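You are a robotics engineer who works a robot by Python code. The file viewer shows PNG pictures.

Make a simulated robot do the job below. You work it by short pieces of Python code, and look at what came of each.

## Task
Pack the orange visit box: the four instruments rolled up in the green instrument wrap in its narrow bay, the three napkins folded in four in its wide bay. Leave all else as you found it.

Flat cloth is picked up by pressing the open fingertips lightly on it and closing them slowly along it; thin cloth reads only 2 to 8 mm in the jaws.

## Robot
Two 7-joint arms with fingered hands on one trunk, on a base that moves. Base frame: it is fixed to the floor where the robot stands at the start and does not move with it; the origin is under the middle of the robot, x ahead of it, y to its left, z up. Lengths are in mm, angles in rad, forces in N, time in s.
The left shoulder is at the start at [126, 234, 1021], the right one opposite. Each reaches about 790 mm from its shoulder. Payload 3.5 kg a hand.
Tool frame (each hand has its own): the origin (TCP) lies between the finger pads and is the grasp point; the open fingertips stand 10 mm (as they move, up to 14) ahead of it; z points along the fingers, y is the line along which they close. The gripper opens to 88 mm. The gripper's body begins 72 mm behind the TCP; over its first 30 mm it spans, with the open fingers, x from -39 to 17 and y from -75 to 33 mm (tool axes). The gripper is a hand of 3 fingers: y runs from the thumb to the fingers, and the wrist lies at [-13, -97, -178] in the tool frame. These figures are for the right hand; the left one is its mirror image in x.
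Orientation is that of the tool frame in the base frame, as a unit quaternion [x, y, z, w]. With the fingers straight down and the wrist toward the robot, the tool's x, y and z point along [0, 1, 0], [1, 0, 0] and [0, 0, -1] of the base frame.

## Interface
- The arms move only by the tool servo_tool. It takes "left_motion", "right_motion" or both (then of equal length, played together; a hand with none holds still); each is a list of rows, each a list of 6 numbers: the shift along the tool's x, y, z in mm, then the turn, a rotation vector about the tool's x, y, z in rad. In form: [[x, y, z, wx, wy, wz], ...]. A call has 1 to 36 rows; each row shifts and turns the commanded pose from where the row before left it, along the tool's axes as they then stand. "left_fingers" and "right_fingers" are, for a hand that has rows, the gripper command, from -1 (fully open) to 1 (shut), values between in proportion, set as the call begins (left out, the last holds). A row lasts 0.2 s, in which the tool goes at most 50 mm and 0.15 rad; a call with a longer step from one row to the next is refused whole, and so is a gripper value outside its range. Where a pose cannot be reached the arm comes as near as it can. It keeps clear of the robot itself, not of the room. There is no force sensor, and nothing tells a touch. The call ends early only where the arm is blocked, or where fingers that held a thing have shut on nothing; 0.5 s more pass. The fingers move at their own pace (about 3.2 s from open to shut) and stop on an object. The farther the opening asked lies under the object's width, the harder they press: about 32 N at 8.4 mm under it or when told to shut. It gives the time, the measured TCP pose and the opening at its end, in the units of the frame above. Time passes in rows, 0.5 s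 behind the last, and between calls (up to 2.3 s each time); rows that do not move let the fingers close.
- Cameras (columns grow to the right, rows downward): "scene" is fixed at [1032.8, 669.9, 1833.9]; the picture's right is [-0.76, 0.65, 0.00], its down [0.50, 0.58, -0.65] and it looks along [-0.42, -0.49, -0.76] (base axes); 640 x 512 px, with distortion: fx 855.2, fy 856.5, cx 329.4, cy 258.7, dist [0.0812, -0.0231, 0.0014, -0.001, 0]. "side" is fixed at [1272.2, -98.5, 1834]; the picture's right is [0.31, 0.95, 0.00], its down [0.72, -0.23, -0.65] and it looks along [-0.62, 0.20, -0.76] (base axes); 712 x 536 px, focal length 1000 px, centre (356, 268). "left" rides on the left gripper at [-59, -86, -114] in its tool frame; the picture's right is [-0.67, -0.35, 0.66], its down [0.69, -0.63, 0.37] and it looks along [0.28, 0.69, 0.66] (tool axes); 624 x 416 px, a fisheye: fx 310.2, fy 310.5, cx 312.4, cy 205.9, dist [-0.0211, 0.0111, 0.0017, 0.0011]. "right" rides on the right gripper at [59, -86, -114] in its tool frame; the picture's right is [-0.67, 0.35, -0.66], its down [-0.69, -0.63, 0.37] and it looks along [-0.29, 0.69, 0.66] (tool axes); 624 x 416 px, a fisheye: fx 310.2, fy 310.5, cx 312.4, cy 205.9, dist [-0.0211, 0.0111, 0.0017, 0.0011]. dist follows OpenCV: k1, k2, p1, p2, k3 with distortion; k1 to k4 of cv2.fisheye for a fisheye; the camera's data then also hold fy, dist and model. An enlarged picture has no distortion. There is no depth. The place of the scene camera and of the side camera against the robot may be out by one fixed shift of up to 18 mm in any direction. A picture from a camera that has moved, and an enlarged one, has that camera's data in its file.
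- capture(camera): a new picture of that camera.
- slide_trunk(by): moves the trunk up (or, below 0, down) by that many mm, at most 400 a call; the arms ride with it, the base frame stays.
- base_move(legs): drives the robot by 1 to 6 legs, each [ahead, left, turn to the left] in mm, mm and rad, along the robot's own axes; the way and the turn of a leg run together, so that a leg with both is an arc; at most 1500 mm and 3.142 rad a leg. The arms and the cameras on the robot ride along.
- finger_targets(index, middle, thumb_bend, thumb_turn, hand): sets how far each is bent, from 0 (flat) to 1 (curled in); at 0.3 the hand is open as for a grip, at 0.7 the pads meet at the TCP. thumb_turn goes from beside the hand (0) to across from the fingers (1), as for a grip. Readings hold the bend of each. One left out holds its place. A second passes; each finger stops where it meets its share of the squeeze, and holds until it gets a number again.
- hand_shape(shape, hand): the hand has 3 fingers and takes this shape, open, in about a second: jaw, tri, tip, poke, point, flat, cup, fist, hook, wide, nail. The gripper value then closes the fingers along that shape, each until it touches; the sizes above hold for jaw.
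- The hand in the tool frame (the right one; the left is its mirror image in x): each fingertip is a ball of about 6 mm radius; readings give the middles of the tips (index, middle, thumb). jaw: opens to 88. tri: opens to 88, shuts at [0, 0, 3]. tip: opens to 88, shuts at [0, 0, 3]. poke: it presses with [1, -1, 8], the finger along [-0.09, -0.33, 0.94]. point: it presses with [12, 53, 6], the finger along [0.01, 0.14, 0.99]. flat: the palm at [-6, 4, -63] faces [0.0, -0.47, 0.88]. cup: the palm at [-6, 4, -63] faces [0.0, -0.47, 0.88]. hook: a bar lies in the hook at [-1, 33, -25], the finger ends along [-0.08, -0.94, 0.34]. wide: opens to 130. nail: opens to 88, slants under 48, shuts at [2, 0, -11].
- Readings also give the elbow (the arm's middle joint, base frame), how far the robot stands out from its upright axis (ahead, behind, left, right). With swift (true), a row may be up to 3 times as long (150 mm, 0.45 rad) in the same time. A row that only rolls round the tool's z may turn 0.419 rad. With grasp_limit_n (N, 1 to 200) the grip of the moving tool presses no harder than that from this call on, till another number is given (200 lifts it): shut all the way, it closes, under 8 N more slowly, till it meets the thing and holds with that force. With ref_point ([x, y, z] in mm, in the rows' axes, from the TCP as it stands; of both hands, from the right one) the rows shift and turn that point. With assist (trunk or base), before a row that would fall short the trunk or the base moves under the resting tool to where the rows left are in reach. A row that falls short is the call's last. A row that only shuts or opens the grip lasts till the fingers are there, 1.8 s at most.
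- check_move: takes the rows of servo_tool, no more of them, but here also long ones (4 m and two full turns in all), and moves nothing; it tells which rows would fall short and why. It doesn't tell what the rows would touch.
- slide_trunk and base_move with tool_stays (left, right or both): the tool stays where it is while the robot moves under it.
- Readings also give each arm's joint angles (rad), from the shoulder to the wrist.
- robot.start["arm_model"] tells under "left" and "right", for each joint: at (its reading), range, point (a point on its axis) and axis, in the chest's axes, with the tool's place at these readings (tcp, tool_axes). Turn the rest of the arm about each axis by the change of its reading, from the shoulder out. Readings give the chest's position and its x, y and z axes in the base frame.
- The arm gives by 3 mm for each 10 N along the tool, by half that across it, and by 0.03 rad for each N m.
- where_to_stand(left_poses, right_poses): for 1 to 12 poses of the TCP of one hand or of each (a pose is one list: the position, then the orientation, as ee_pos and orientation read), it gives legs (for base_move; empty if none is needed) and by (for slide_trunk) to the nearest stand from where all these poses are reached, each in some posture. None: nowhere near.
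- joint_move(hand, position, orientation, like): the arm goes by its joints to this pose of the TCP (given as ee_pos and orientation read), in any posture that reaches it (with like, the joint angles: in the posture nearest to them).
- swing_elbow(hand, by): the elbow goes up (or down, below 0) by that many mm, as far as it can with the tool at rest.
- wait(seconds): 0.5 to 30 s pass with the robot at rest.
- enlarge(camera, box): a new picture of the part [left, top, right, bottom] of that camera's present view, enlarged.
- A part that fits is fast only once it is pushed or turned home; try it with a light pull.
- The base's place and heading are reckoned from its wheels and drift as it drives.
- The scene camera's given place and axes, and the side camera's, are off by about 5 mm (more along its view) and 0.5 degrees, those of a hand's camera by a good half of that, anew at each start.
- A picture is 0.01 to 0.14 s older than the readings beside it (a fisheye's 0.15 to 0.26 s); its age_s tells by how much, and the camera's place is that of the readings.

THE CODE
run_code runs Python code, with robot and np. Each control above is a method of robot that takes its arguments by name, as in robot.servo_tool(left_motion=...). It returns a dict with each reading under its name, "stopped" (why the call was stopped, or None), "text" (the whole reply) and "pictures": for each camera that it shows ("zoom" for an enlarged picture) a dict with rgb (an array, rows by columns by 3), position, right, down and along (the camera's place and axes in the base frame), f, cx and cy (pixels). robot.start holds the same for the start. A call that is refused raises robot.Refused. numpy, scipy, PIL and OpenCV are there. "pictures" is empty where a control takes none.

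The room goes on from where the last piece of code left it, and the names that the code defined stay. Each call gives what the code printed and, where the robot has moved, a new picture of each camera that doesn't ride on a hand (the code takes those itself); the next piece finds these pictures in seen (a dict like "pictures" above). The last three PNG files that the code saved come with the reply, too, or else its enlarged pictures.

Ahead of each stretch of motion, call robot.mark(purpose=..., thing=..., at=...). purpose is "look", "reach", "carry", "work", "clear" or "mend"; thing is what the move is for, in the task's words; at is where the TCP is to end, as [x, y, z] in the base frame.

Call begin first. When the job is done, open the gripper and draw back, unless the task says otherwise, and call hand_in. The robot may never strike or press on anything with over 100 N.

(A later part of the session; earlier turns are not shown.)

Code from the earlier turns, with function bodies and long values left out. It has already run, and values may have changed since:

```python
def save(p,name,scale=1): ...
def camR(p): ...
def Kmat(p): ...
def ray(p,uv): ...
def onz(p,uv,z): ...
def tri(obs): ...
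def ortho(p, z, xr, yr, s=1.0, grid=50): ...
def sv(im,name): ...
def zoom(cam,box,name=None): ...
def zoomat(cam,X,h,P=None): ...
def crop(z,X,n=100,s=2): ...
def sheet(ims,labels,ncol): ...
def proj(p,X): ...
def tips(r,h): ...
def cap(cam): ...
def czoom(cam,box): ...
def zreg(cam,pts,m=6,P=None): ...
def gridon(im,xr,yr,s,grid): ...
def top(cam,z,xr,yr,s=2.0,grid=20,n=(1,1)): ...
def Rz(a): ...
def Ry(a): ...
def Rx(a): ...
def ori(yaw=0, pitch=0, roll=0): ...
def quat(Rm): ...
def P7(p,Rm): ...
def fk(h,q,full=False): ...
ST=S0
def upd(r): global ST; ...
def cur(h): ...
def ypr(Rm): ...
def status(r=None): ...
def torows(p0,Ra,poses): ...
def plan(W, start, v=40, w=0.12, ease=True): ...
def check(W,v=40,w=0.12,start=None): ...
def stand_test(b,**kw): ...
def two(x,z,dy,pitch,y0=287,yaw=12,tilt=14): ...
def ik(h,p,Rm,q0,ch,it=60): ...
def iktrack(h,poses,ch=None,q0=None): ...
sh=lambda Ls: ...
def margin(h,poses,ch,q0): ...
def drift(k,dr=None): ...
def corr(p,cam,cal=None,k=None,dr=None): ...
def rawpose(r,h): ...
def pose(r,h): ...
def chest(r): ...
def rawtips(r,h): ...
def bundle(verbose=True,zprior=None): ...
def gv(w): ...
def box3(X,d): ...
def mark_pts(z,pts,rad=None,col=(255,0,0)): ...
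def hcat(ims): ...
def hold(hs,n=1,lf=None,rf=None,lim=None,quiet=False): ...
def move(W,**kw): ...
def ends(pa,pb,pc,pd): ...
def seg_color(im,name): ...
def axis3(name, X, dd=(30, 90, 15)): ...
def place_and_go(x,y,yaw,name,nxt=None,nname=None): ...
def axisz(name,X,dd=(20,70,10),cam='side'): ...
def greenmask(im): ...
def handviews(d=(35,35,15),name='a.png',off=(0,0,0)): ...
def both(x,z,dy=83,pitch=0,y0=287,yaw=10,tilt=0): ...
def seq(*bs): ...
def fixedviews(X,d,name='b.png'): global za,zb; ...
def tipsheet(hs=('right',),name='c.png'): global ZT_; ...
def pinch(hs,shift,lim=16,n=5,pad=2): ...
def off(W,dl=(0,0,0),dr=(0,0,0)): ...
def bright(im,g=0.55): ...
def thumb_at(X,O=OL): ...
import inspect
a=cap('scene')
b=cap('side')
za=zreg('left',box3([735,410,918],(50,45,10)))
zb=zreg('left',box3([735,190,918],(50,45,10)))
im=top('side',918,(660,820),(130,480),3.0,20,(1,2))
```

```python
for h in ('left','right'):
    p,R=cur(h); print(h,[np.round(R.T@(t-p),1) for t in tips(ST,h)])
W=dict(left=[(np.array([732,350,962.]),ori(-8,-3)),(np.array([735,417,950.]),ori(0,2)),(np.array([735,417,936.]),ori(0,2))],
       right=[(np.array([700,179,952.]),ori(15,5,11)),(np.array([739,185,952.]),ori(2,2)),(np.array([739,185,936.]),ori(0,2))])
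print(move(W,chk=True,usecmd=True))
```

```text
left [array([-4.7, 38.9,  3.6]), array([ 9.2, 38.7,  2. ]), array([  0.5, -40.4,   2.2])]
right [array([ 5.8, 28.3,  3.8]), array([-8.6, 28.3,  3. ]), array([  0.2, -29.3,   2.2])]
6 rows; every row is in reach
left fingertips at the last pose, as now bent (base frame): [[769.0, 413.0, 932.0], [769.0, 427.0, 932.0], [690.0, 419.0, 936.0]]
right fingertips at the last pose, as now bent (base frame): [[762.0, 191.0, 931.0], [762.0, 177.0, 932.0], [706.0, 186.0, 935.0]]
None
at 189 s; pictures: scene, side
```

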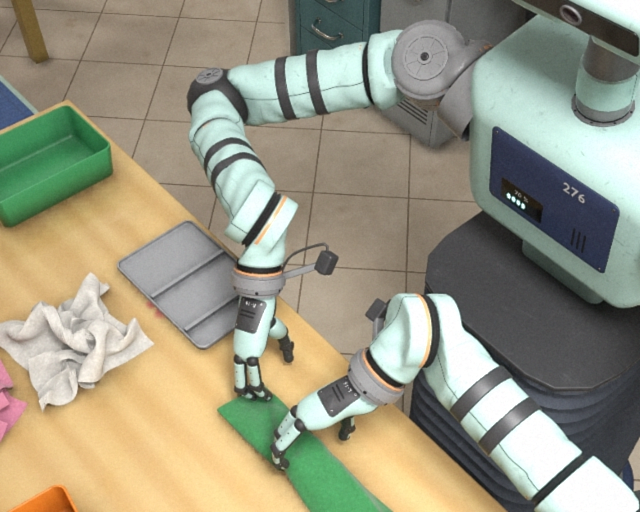

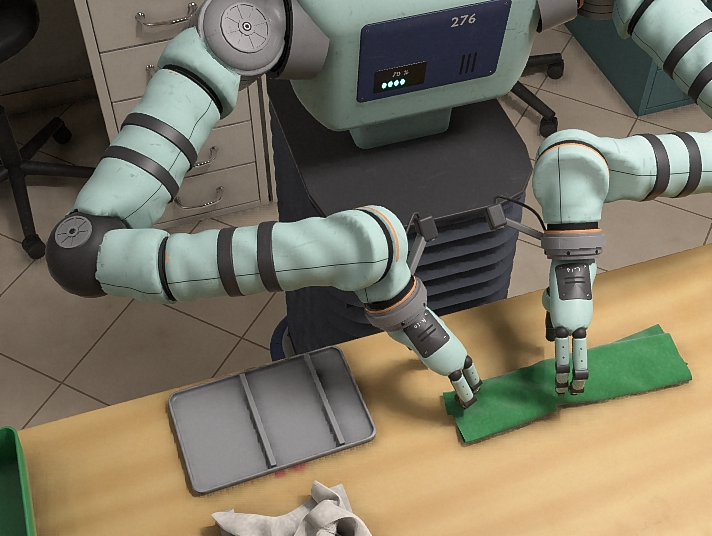

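```python
W=dict(left=[(np.array([732,350,962.]),ori(-8,-3)),(np.array([735,417,952.]),ori(0,1)),(np.array([735,417,938.]),ori(0,1))],
       right=[(np.array([700,179,952.]),ori(15,5,11)),(np.array([739,185,952.]),ori(2,1)),(np.array([739,185,938.]),ori(0,1))])
robot.mark(purpose='reach',thing='green instrument wrap with the four instruments',at=[735,417,920])
move(W,v=25,lf=-1,rf=gv(82),usecmd=True)
status()
for h in ('left','right'):
    p,R=cur(h); print(h,[np.round(R.T@(t-p),1) for t in tips(ST,h)])
handviews((60,50,20),'a.png',(0,0,-15))
im=top('side',918,(660,820),(130,480),3.0,20,(1,2))
sv(im,'top.png')
```

```text
left 7 rows -> [734.3, 416.8, 938.6] [0.4, 0.9, 0.2] err [-0.7, -0.2, 0.6] w 87.0 bend [0.33, 0.3, 0.3, 0.97] elb [543.0, 701.0, 1090.0]
right 7 rows -> [738.6, 184.3, 938.4] [-0.1, 1.1, -0.1] err [-0.4, -0.7, 0.4] w 79.2 bend [0.33, 0.32, 0.34, 0.98] elb [568.0, -105.0, 1136.9]
["left joints allow a turn about the tool's z of: [2.443, -0.698]", "right joints allow a turn about the tool's z of: [5.585, -0.873]"]
left [734.3, 416.8, 938.6] [0.4, 0.9, 0.2] w 87.0 bend [0.33, 0.3, 0.3, 0.97] elb [543.0, 701.0, 1090.0]
right [738.6, 184.3, 938.4] [-0.1, 1.1, -0.1] w 79.2 bend [0.33, 0.32, 0.34, 0.98] elb [568.0, -105.0, 1136.9]
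t 192.0 stopped None base [231.1, 283.6, -0.004] chest [249.6, 283.2, 1132.0]
left [array([-5.2, 46.8,  3.3]), array([ 9.4, 50.2,  2.4]), array([  0.6, -49.5,   1.7])]
right [array([ 5.1, 47.3,  2.4]), array([-10.4,  46.7,   3. ]), array([ -0.1, -48.1,   1.6])]
at 192 s; pictures: scene, side, a.png, top.png
```

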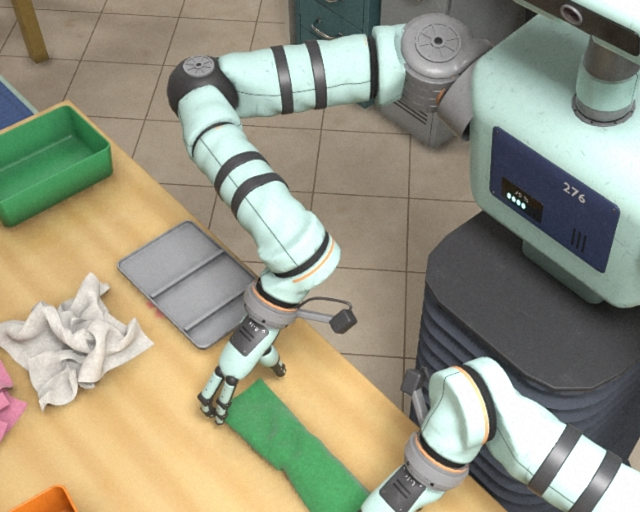

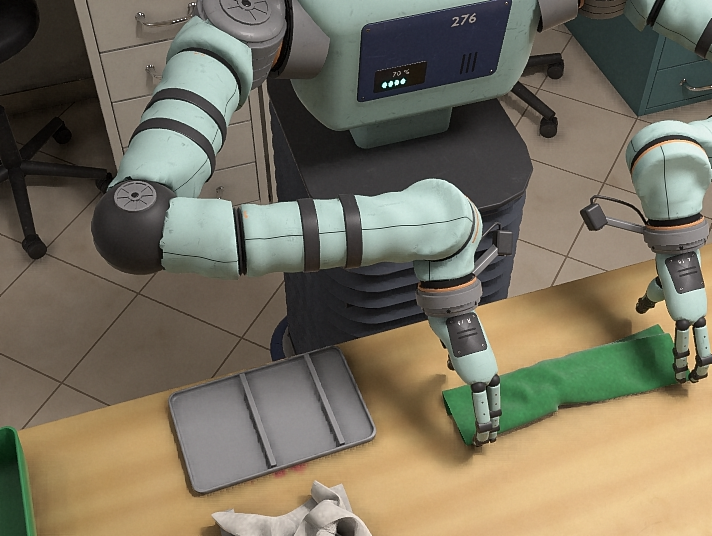

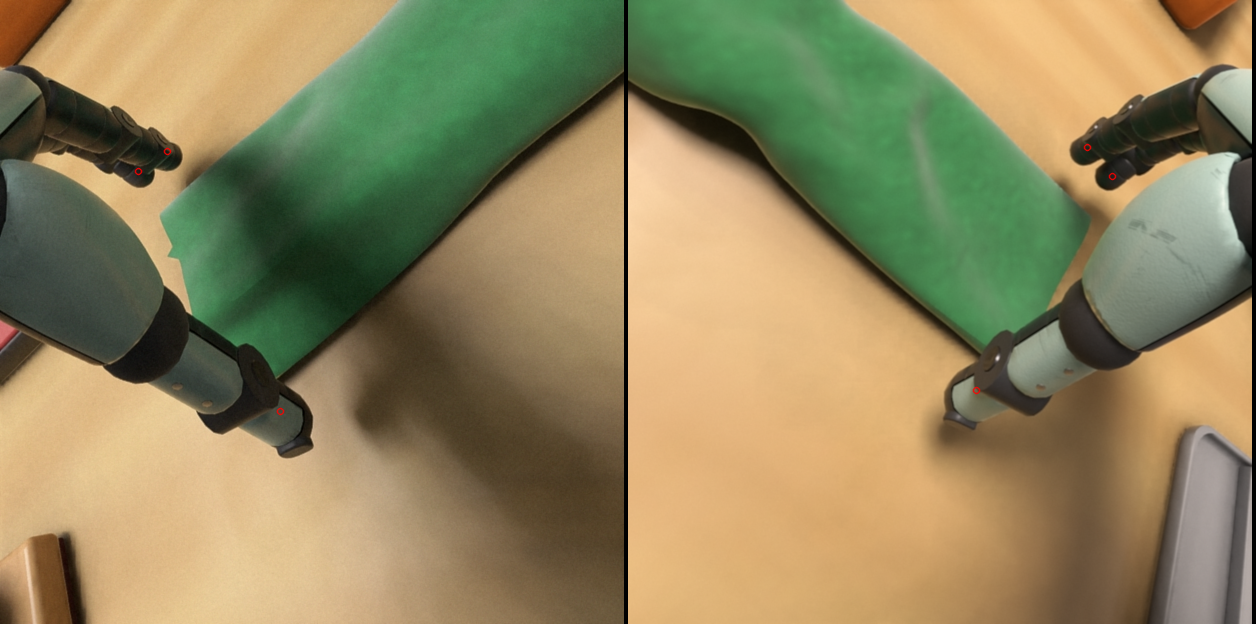

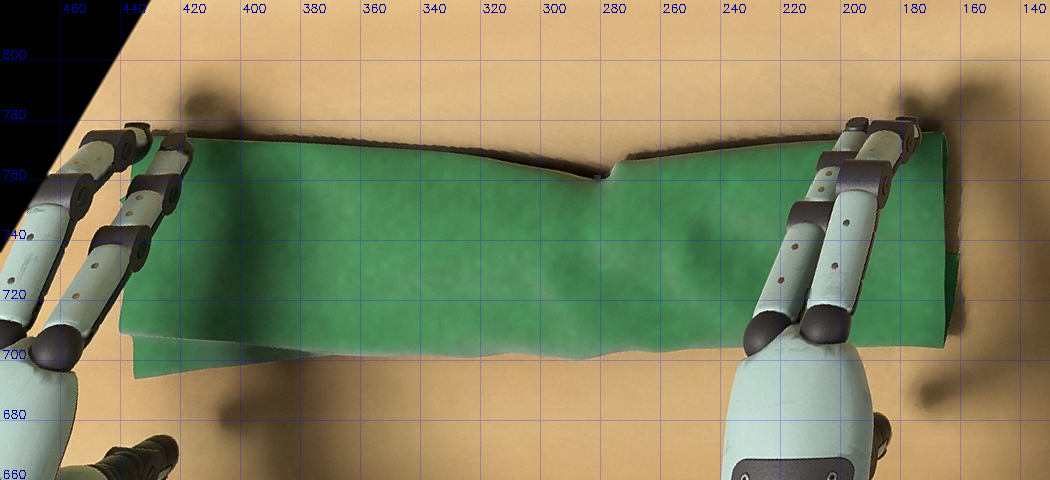

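```python
W=dict(left=[(np.array([736.5,416,919.8]),ori(0,1))],right=[(np.array([741.5,185,919.8]),ori(0,1))])
move(W,v=10)
hold(['left','right'],1,lf=1,rf=1,lim=7)
status()
for h in ('left','right'):
    p,R=cur(h); print(h,[np.round(R.T@(t-p),1) for t in tips(ST,h)])
handviews((60,50,20),'a.png',(0,0,0))
fixedviews([735,300,925],(70,170,30),'fx.png')
```

```text
left 2 rows -> [735.8, 415.9, 920.5] [-0.1, 0.8, 0.2] err [-0.7, -0.1, 0.7] w 87.0 bend [0.33, 0.3, 0.3, 0.97] elb [542.0, 700.0, 1077.0]
right 2 rows -> [741.5, 185.9, 920.4] [-0.1, 1.1, -0.1] err [0.0, 0.9, 0.6] w 79.2 bend [0.33, 0.32, 0.34, 0.98] elb [570.0, -102.0, 1136.0]
["left joints allow a turn about the tool's z of: [2.618, -0.698]", "right joints allow a turn about the tool's z of: [5.585, -0.873]"]
left grip [736.1, 416.1, 921.2] w 17.0 bend [0.38, 0.71, 0.73, 1.0] tips [[-5.0, 39.1, 4.2], [9.5, 0.0, 3.5], [-3.1, -4.2, 1.5]] t 198.0 None
right grip [741.1, 185.9, 920.7] w 0.0 bend [0.69, 0.71, 0.7, 1.0] tips [[5.0, 5.1, 4.0], [-8.5, 2.9, 3.8], [-0.4, -9.5, 3.2]] t 198.0 None
left [736.1, 416.1, 921.2] [-0.3, 0.9, 0.2] w 17.0 bend [0.38, 0.71, 0.73, 1.0] elb [541.9, 700.0, 1078.0]
right [741.1, 185.9, 920.7] [-0.1, 1.1, -0.1] w 0.0 bend [0.69, 0.71, 0.7, 1.0] elb [570.0, -102.0, 1136.0]
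t 198.0 stopped None base [231.1, 283.6, -0.004] chest [248.9, 283.4, 1131.3]
left [array([-5. , 39.1,  4.2]), array([9.5, 0. , 3.5]), array([-3.1, -4.2,  1.5])]
right [array([5. , 5.1, 4. ]), array([-8.5,  2.9,  3.8]), array([-0.4, -9.5,  3.2])]
at 199 s; pictures: scene, side, a.png, fx.png
```

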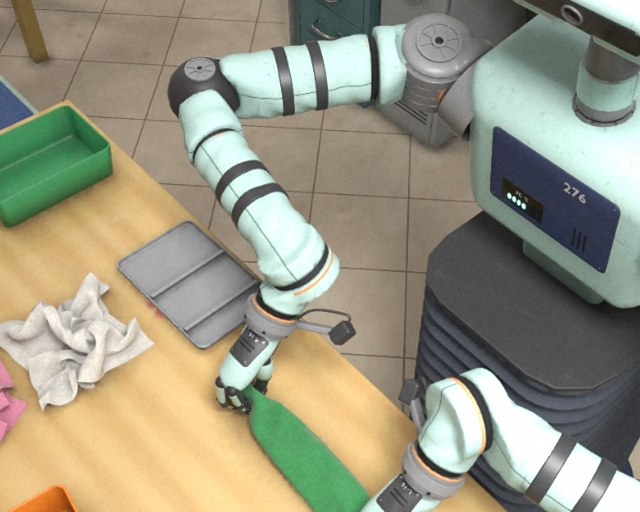

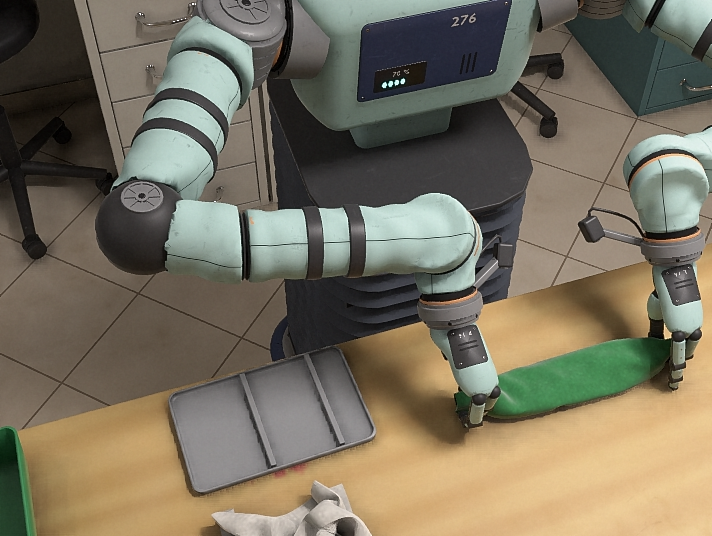

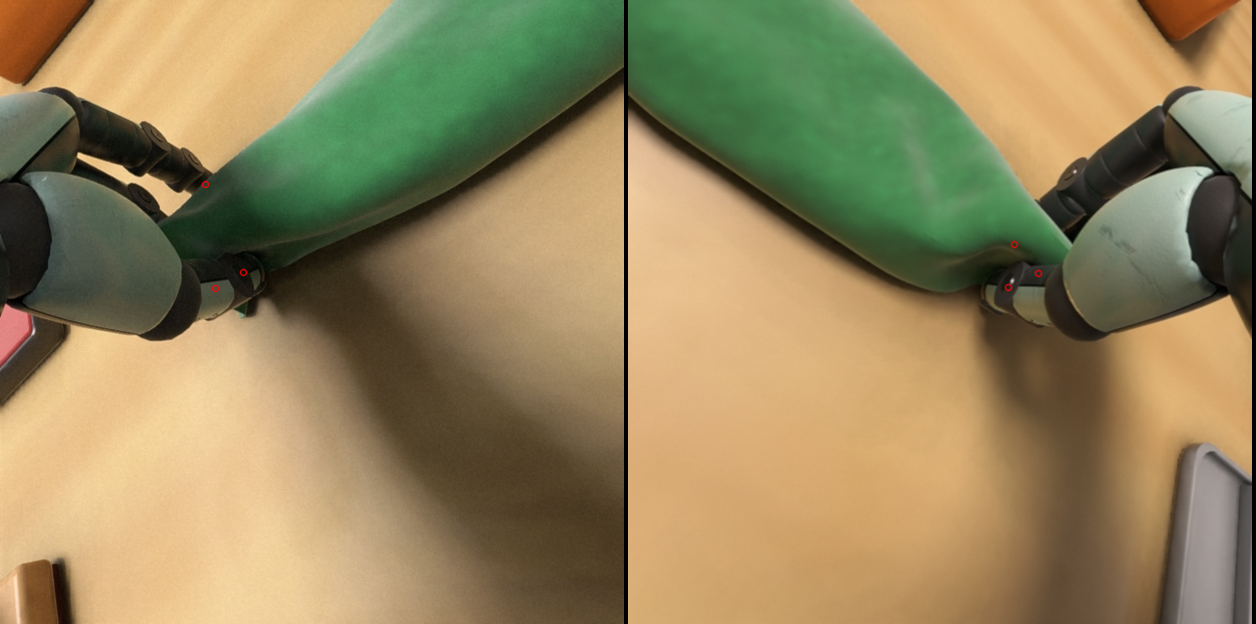

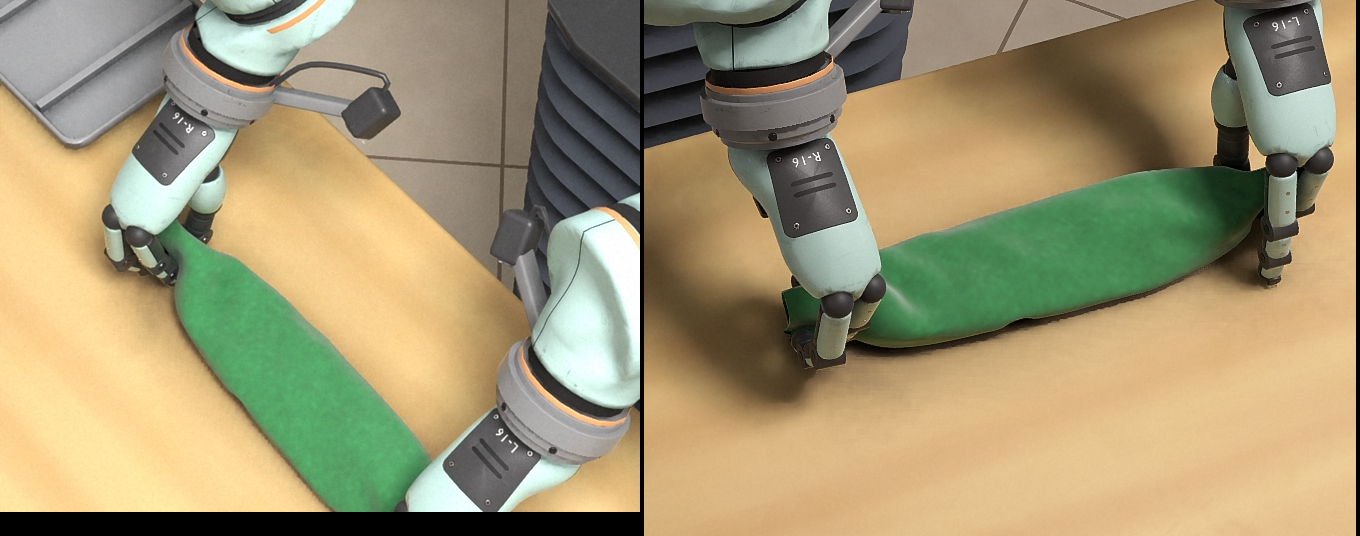

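```python
robot.mark(purpose='carry',thing='green instrument wrap with the four instruments',at=[1030,440,955])
W=dict(left=[(np.array([736.5,416,922.8]),ori(0,1))],right=[(np.array([741.5,185,922.3]),ori(0,1))])
move(W,v=10,pad=5,usecmd=True,lf=1,rf=1,lim=7)
for h in ('left','right'):
    p,R=cur(h); print(h,[np.round(R.T@(t-p),1) for t in tips(ST,h)])
handviews((40,40,20),'a.png',(0,0,0))
```

```text
left 6 rows -> [737.2, 416.3, 922.7] [-0.3, 0.9, 0.2] err [0.7, 0.3, -0.1] w 16.7 bend [0.38, 0.72, 0.75, 1.0] elb [542.0, 700.0, 1079.0]
right 6 rows -> [741.7, 185.9, 921.9] [-0.1, 1.1, -0.1] err [0.2, 0.9, -0.4] w 0.0 bend [0.69, 0.71, 0.7, 1.0] elb [571.0, -101.0, 1143.0]
["left joints allow a turn about the tool's z of: [2.618, -0.698]", "right joints allow a turn about the tool's z of: [5.585, -0.873]"]
left [array([-5. , 39.1,  4.2]), array([ 8.6, -0.6,  3.8]), array([-4.5, -0.7,  0.9])]
right [array([4.7, 3.8, 4.2]), array([-8.5,  2.9,  3.8]), array([-0.4, -9.5,  3.2])]
at 201 s; pictures: scene, side, a.png
```

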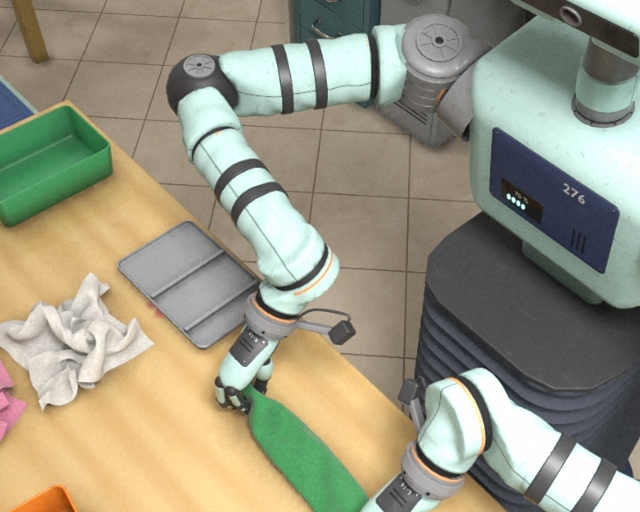

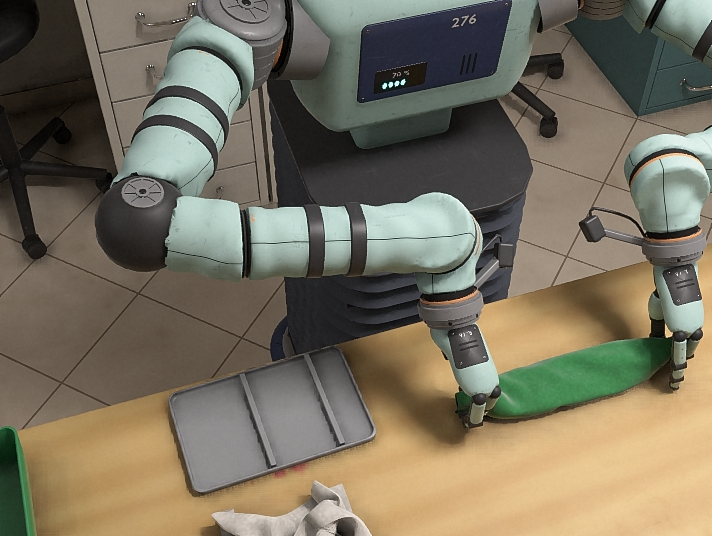

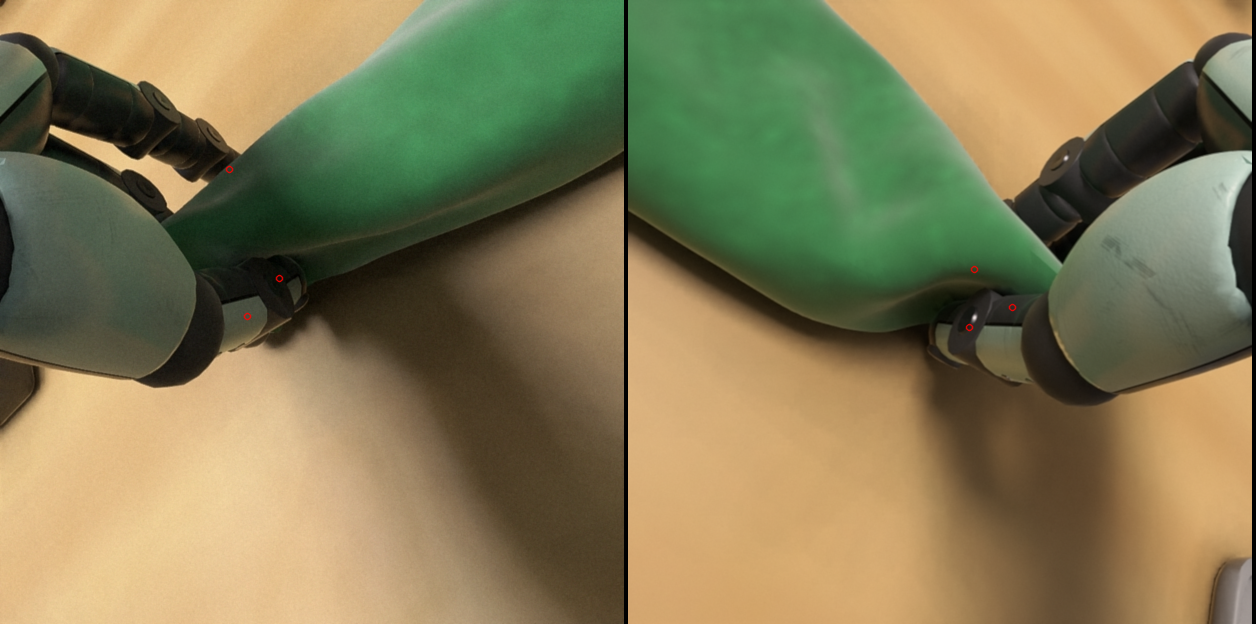

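```python
robot.mark(purpose='mend',thing='green instrument wrap, left grip',at=[736,416,921])
W=dict(left=[(np.array([736.5,416,921.0]),ori(0,1))])
move(W,v=10,pad=3,usecmd=True,lf=gv(18),lim=7)
p,R=cur('left'); print([np.round(R.T@(t-p),1) for t in tips(ST,'left')])
hold(['left'],1,lf=1,lim=7)
handviews((40,40,20),'a.png',(0,0,0))
```

```text
left 4 rows -> [737.0, 416.2, 922.5] [-0.3, 0.9, 0.2] err [0.5, 0.2, 1.5] w 9.9 bend [0.43, 0.71, 0.72, 1.0] elb [542.0, 700.0, 1079.0]
["left joints allow a turn about the tool's z of: [2.618, -0.698]"]
[array([-4.9, 36.2,  4.1]), array([9.4, 1.4, 4.3]), array([-1.6, -4.3,  3.1])]
left grip [736.6, 416.0, 921.3] w 6.8 bend [0.46, 0.71, 0.72, 1.0] tips [[-5.4, 31.5, 4.0], [10.0, -1.5, 4.9], [-3.2, 1.6, 0.8]] t 203.0 None
at 204 s; pictures: scene, side, a.png
```

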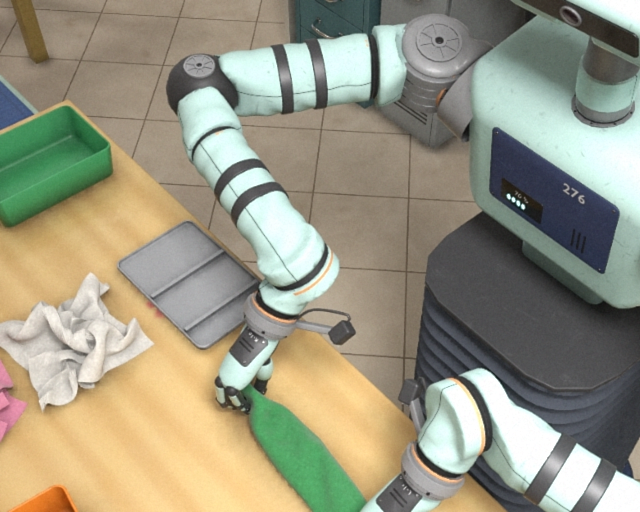

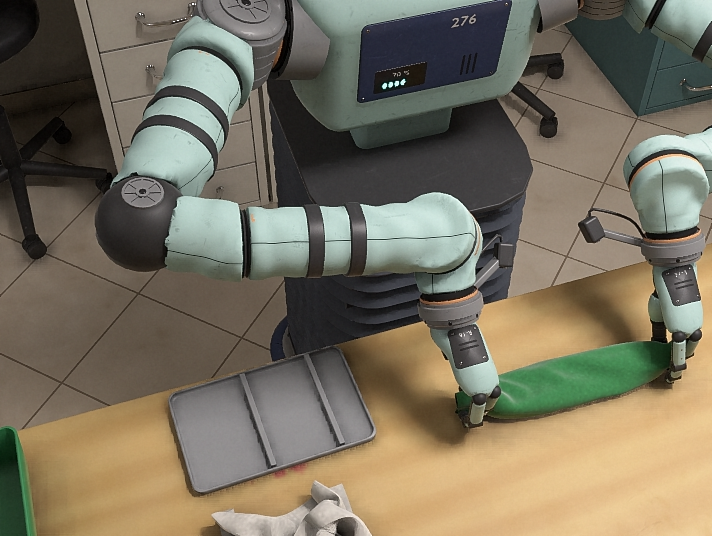

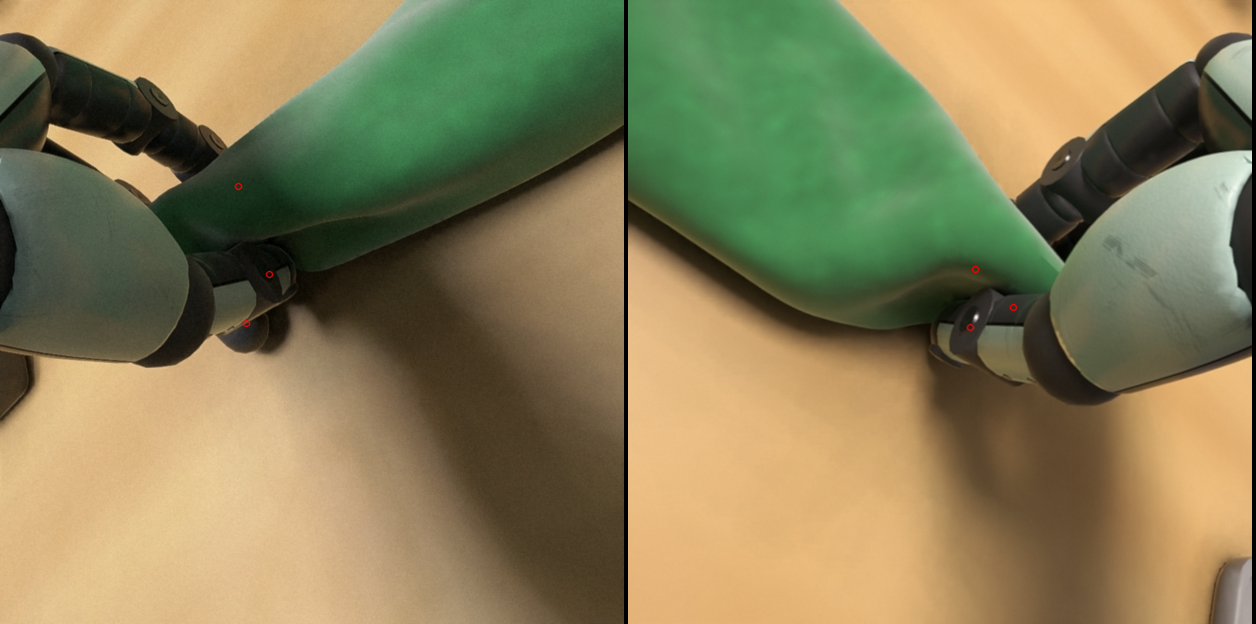

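```python
za=zreg('side',box3([740,415,925],(35,35,15))); zb=zreg('left',box3([740,415,920],(30,30,10)))
sv(hcat([za['rgb'],zb['rgb']]),'ends.png')
za=zreg('right',box3([740,400,925],(50,40,20)))
sv(za['rgb'],'e2.png')
```

```text
at 204 s; pictures: ends.png, e2.png
```

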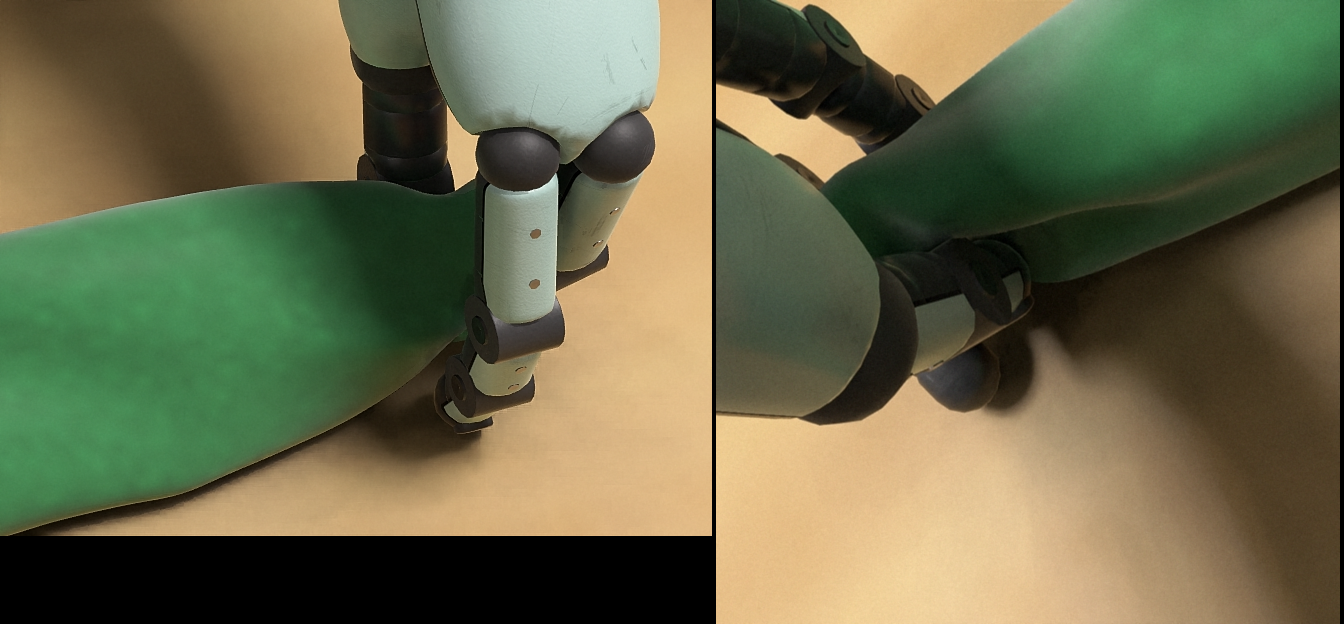

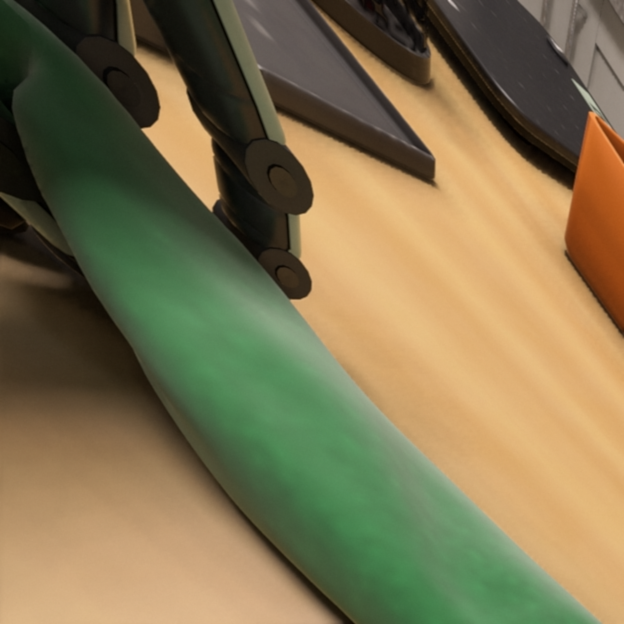

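```python
za=zreg('side',box3([741,185,925],(30,30,15))); zb=zreg('scene',box3([741,185,925],(30,30,15)))
sv(hcat([za['rgb'],zb['rgb']]),'ends.png')
za=zreg('right',box3([741,185,920],(25,25,10))); zb=zreg('left',box3([741,195,925],(40,30,20)))
sv(hcat([bright(za['rgb']),zb['rgb']]),'e2.png')
```

```text
at 204 s; pictures: ends.png, e2.png
```

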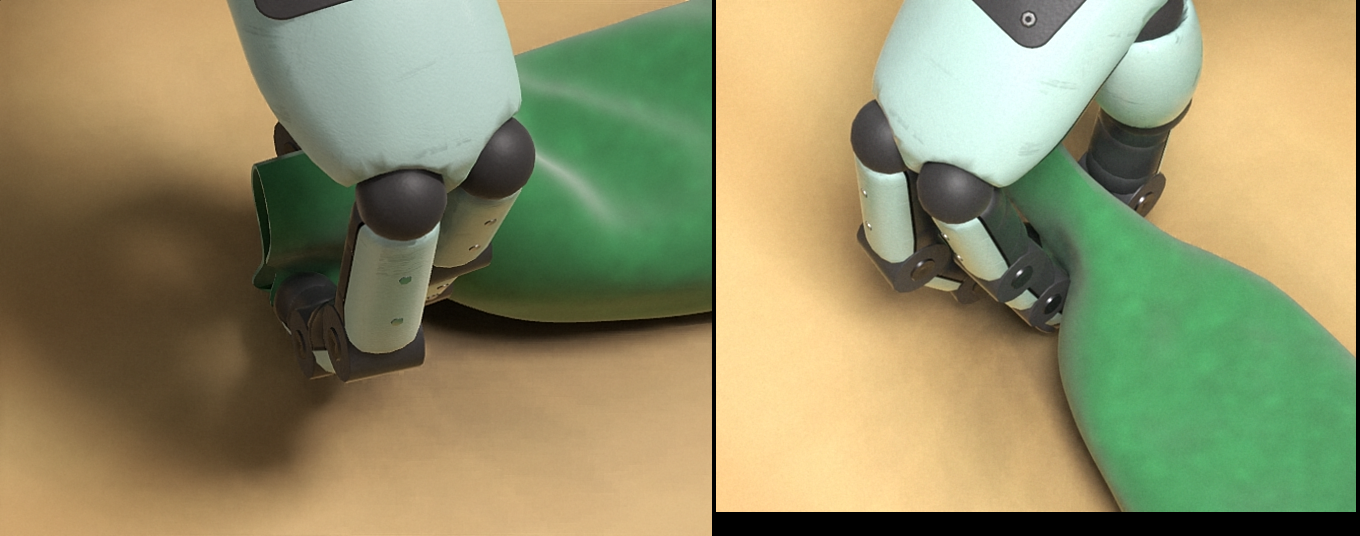

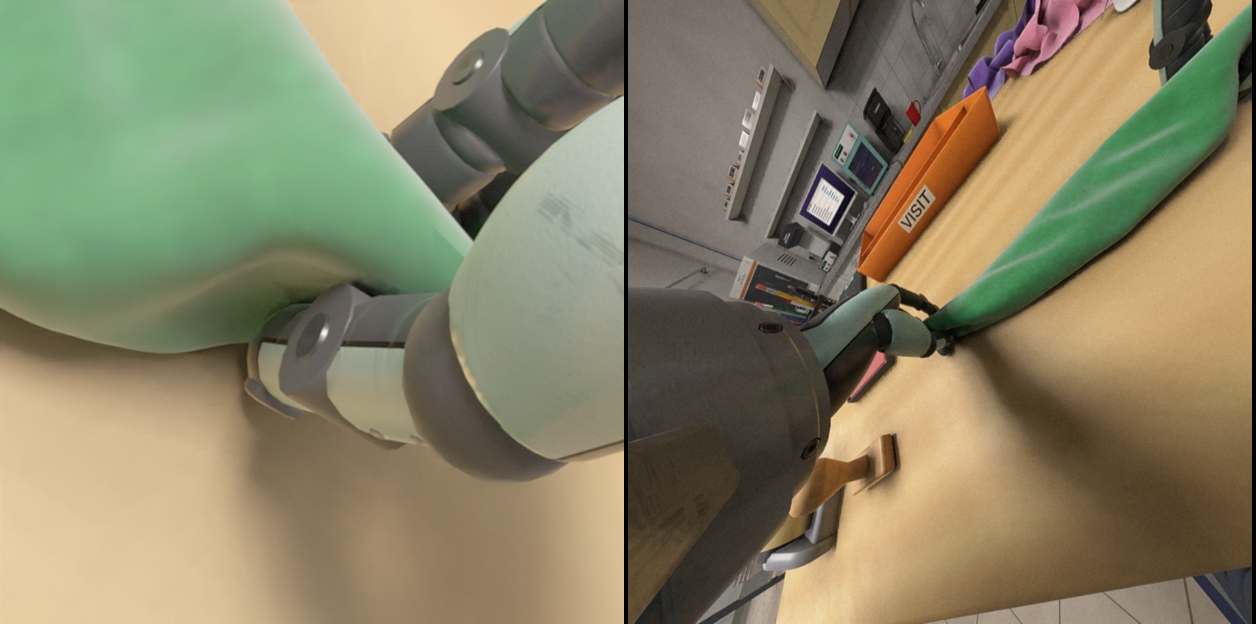

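```python
hold(['left'],1,lf=gv(50))
W=dict(left=[(np.array([737.5,409,922.5]),ori(0,0.5))])
move(W,v=5,usecmd=True)
p,R=cur('left'); print([np.round(R.T@(t-p),1) for t in tips(ST,'left')])
za=zreg('side',box3([740,415,925],(35,35,15))); zb=zreg('left',box3([740,412,920],(40,30,10)))
sv(hcat([za['rgb'],zb['rgb']]),'ends.png')
```

```text
left grip [736.7, 416.1, 921.1] w 51.3 bend [0.47, 0.46, 0.47, 1.0] tips [[-4.9, 32.3, 3.4], [9.4, 31.9, 3.6], [0.0, -31.8, 2.5]] t 204.8 None
left 2 rows -> [737.9, 408.9, 922.5] [-0.3, 0.6, -0.1] err [0.4, -0.1, 0.0] w 51.0 bend [0.47, 0.47, 0.47, 1.0] elb [546.0, 695.0, 1077.0]
["left joints allow a turn about the tool's z of: [2.618, -0.698]"]
[array([-4.9, 32.3,  3.4]), array([ 8.5, 30.7,  3. ]), array([ -0. , -31.8,   2.5])]
at 206 s; pictures: scene, side, ends.png
```

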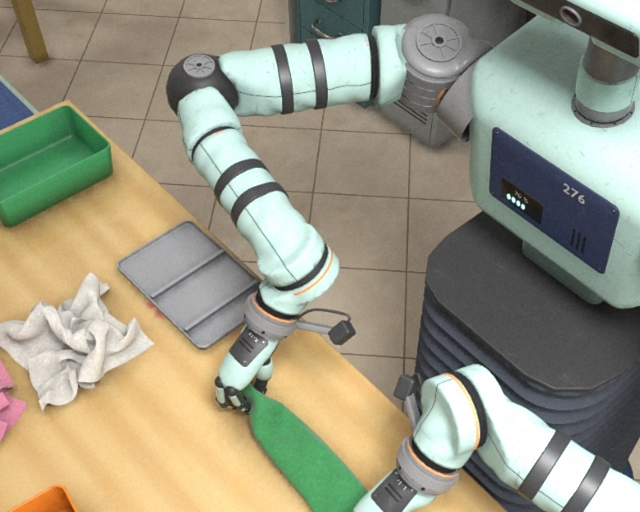

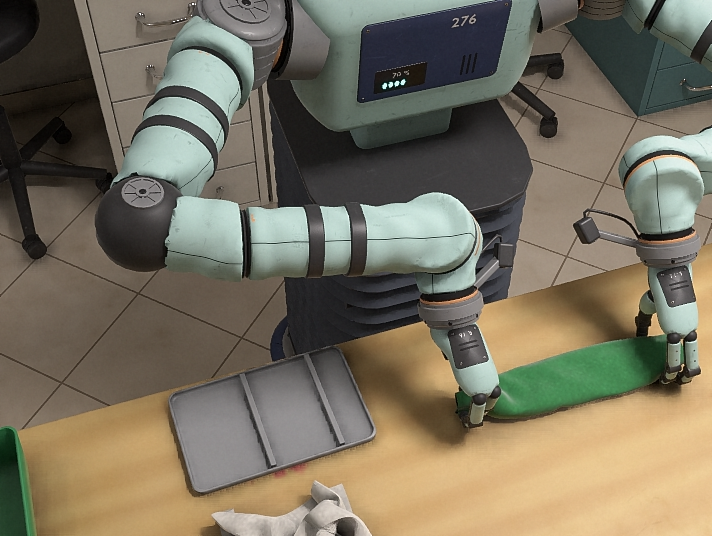

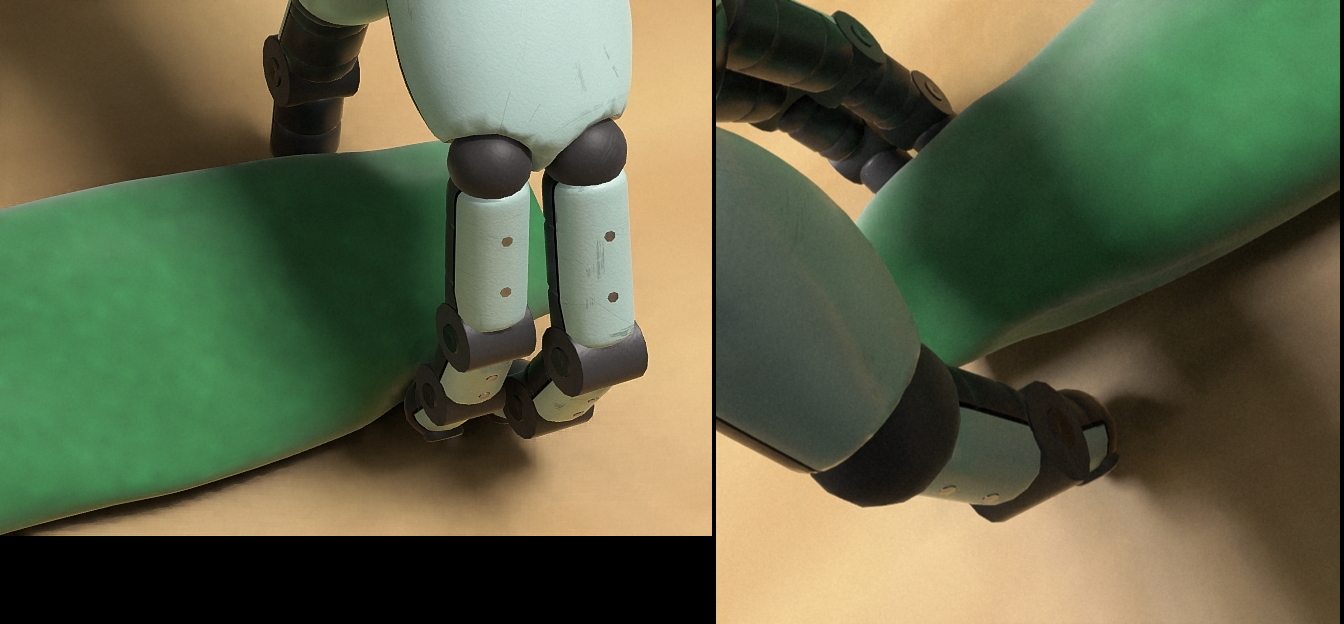

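```python
W=dict(left=[(np.array([742,409,928.]),ori(0,0.5))])
move(W,v=8,usecmd=True)
hold(['left'],1,lf=1,lim=7)
za=zreg('side',box3([740,415,925],(35,35,15))); zb=zreg('left',box3([740,412,925],(35,30,10)))
sv(hcat([za['rgb'],zb['rgb']]),'ends.png')
za=zreg('right',box3([740,400,925],(50,40,20)))
sv(za['rgb'],'e2.png')
```

```text
left 1 rows -> [742.1, 409.2, 927.9] [-0.3, 0.6, -0.2] err [0.1, 0.2, -0.1] w 51.0 bend [0.47, 0.47, 0.47, 1.0] elb [547.0, 694.0, 1080.0]
["left joints allow a turn about the tool's z of: [2.618, -0.698]"]
left grip [742.4, 408.5, 928.3] w 0.0 bend [0.69, 0.7, 0.69, 1.0] tips [[-3.3, 2.8, 3.8], [9.0, 4.4, 3.7], [-0.4, -15.4, 3.8]] t 212.1 None
at 213 s; pictures: scene, side, ends.png, e2.png
```

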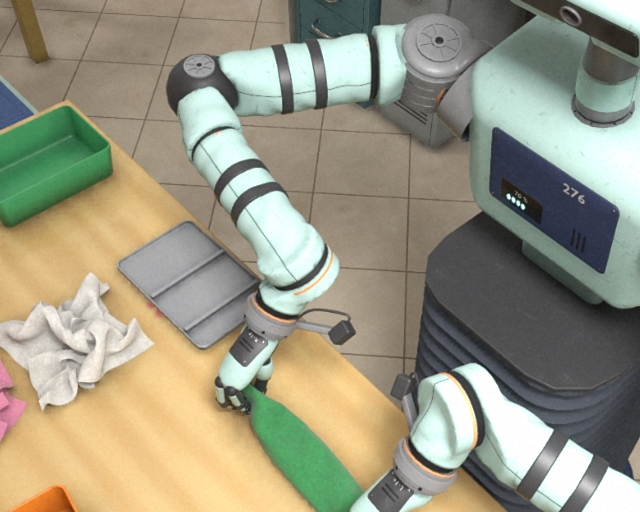

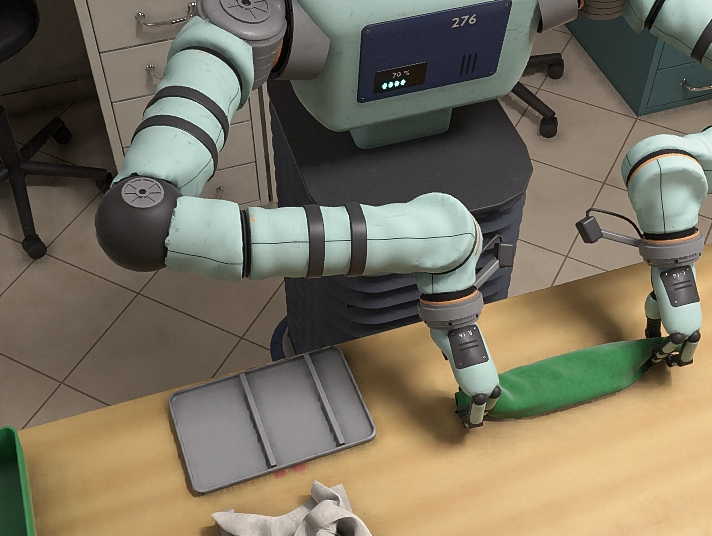

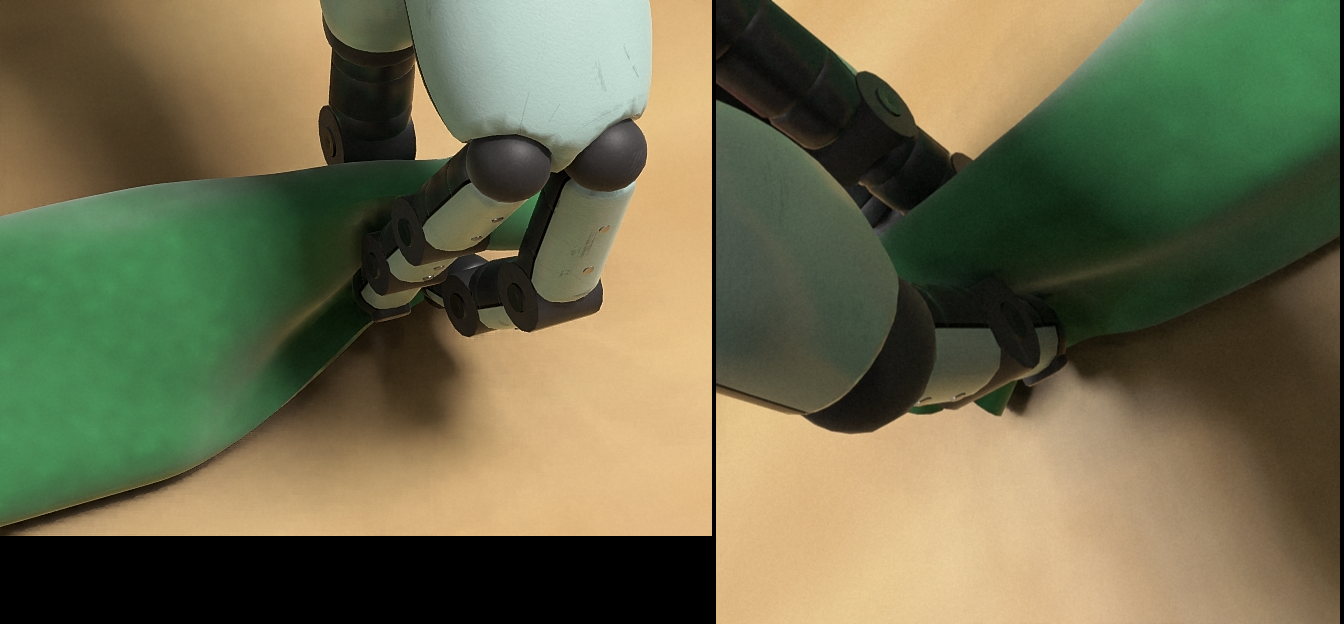

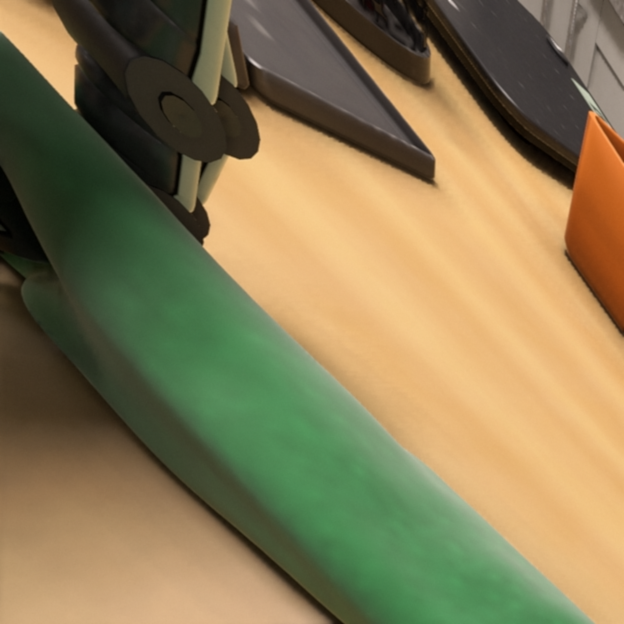

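```python
robot.mark(purpose='carry',thing='green instrument wrap with the four instruments',at=[1030,440,955])
W=dict(left=[(np.array([742,405,965.]),ori(0,0.5))],right=[(np.array([741.5,189,962.]),ori(0,1))])
move(W,v=8,usecmd=True)
for h in ('left','right'):
    p,R=cur(h); print(h,[np.round(R.T@(t-p),1) for t in tips(ST,h)])
fixedviews([740,300,950],(60,160,30),'fx.png')
a=cap('left'); b=cap('right')
sv(hcat([a['rgb'],b['rgb']]),'hands.png')
handviews((40,40,20),'a.png',(0,0,0))
```

```text
left 6 rows -> [742.3, 405.1, 965.3] [-0.3, 0.6, -0.1] err [0.3, 0.1, 0.3] w 0.0 bend [0.7, 0.71, 0.7, 1.0] elb [554.0, 691.0, 1105.0]
right 6 rows -> [741.9, 189.4, 961.1] [-0.1, 1.1, -0.1] err [0.4, 0.4, -0.9] w 0.0 bend [0.69, 0.71, 0.7, 1.0] elb [570.0, -99.0, 1167.0]
["left joints allow a turn about the tool's z of: [2.443, -1.571]", "right joints allow a turn about the tool's z of: [5.585, -0.873]"]
left [array([-4.2,  1. ,  3.3]), array([8.9, 1.6, 4.5]), array([  1. , -13.8,   3.8])]
right [array([4.7, 3.8, 4.2]), array([-8.5,  2.9,  3.8]), array([-0.4, -9.5,  3.2])]
at 216 s; pictures: scene, side, fx.png, hands.png, a.png
```

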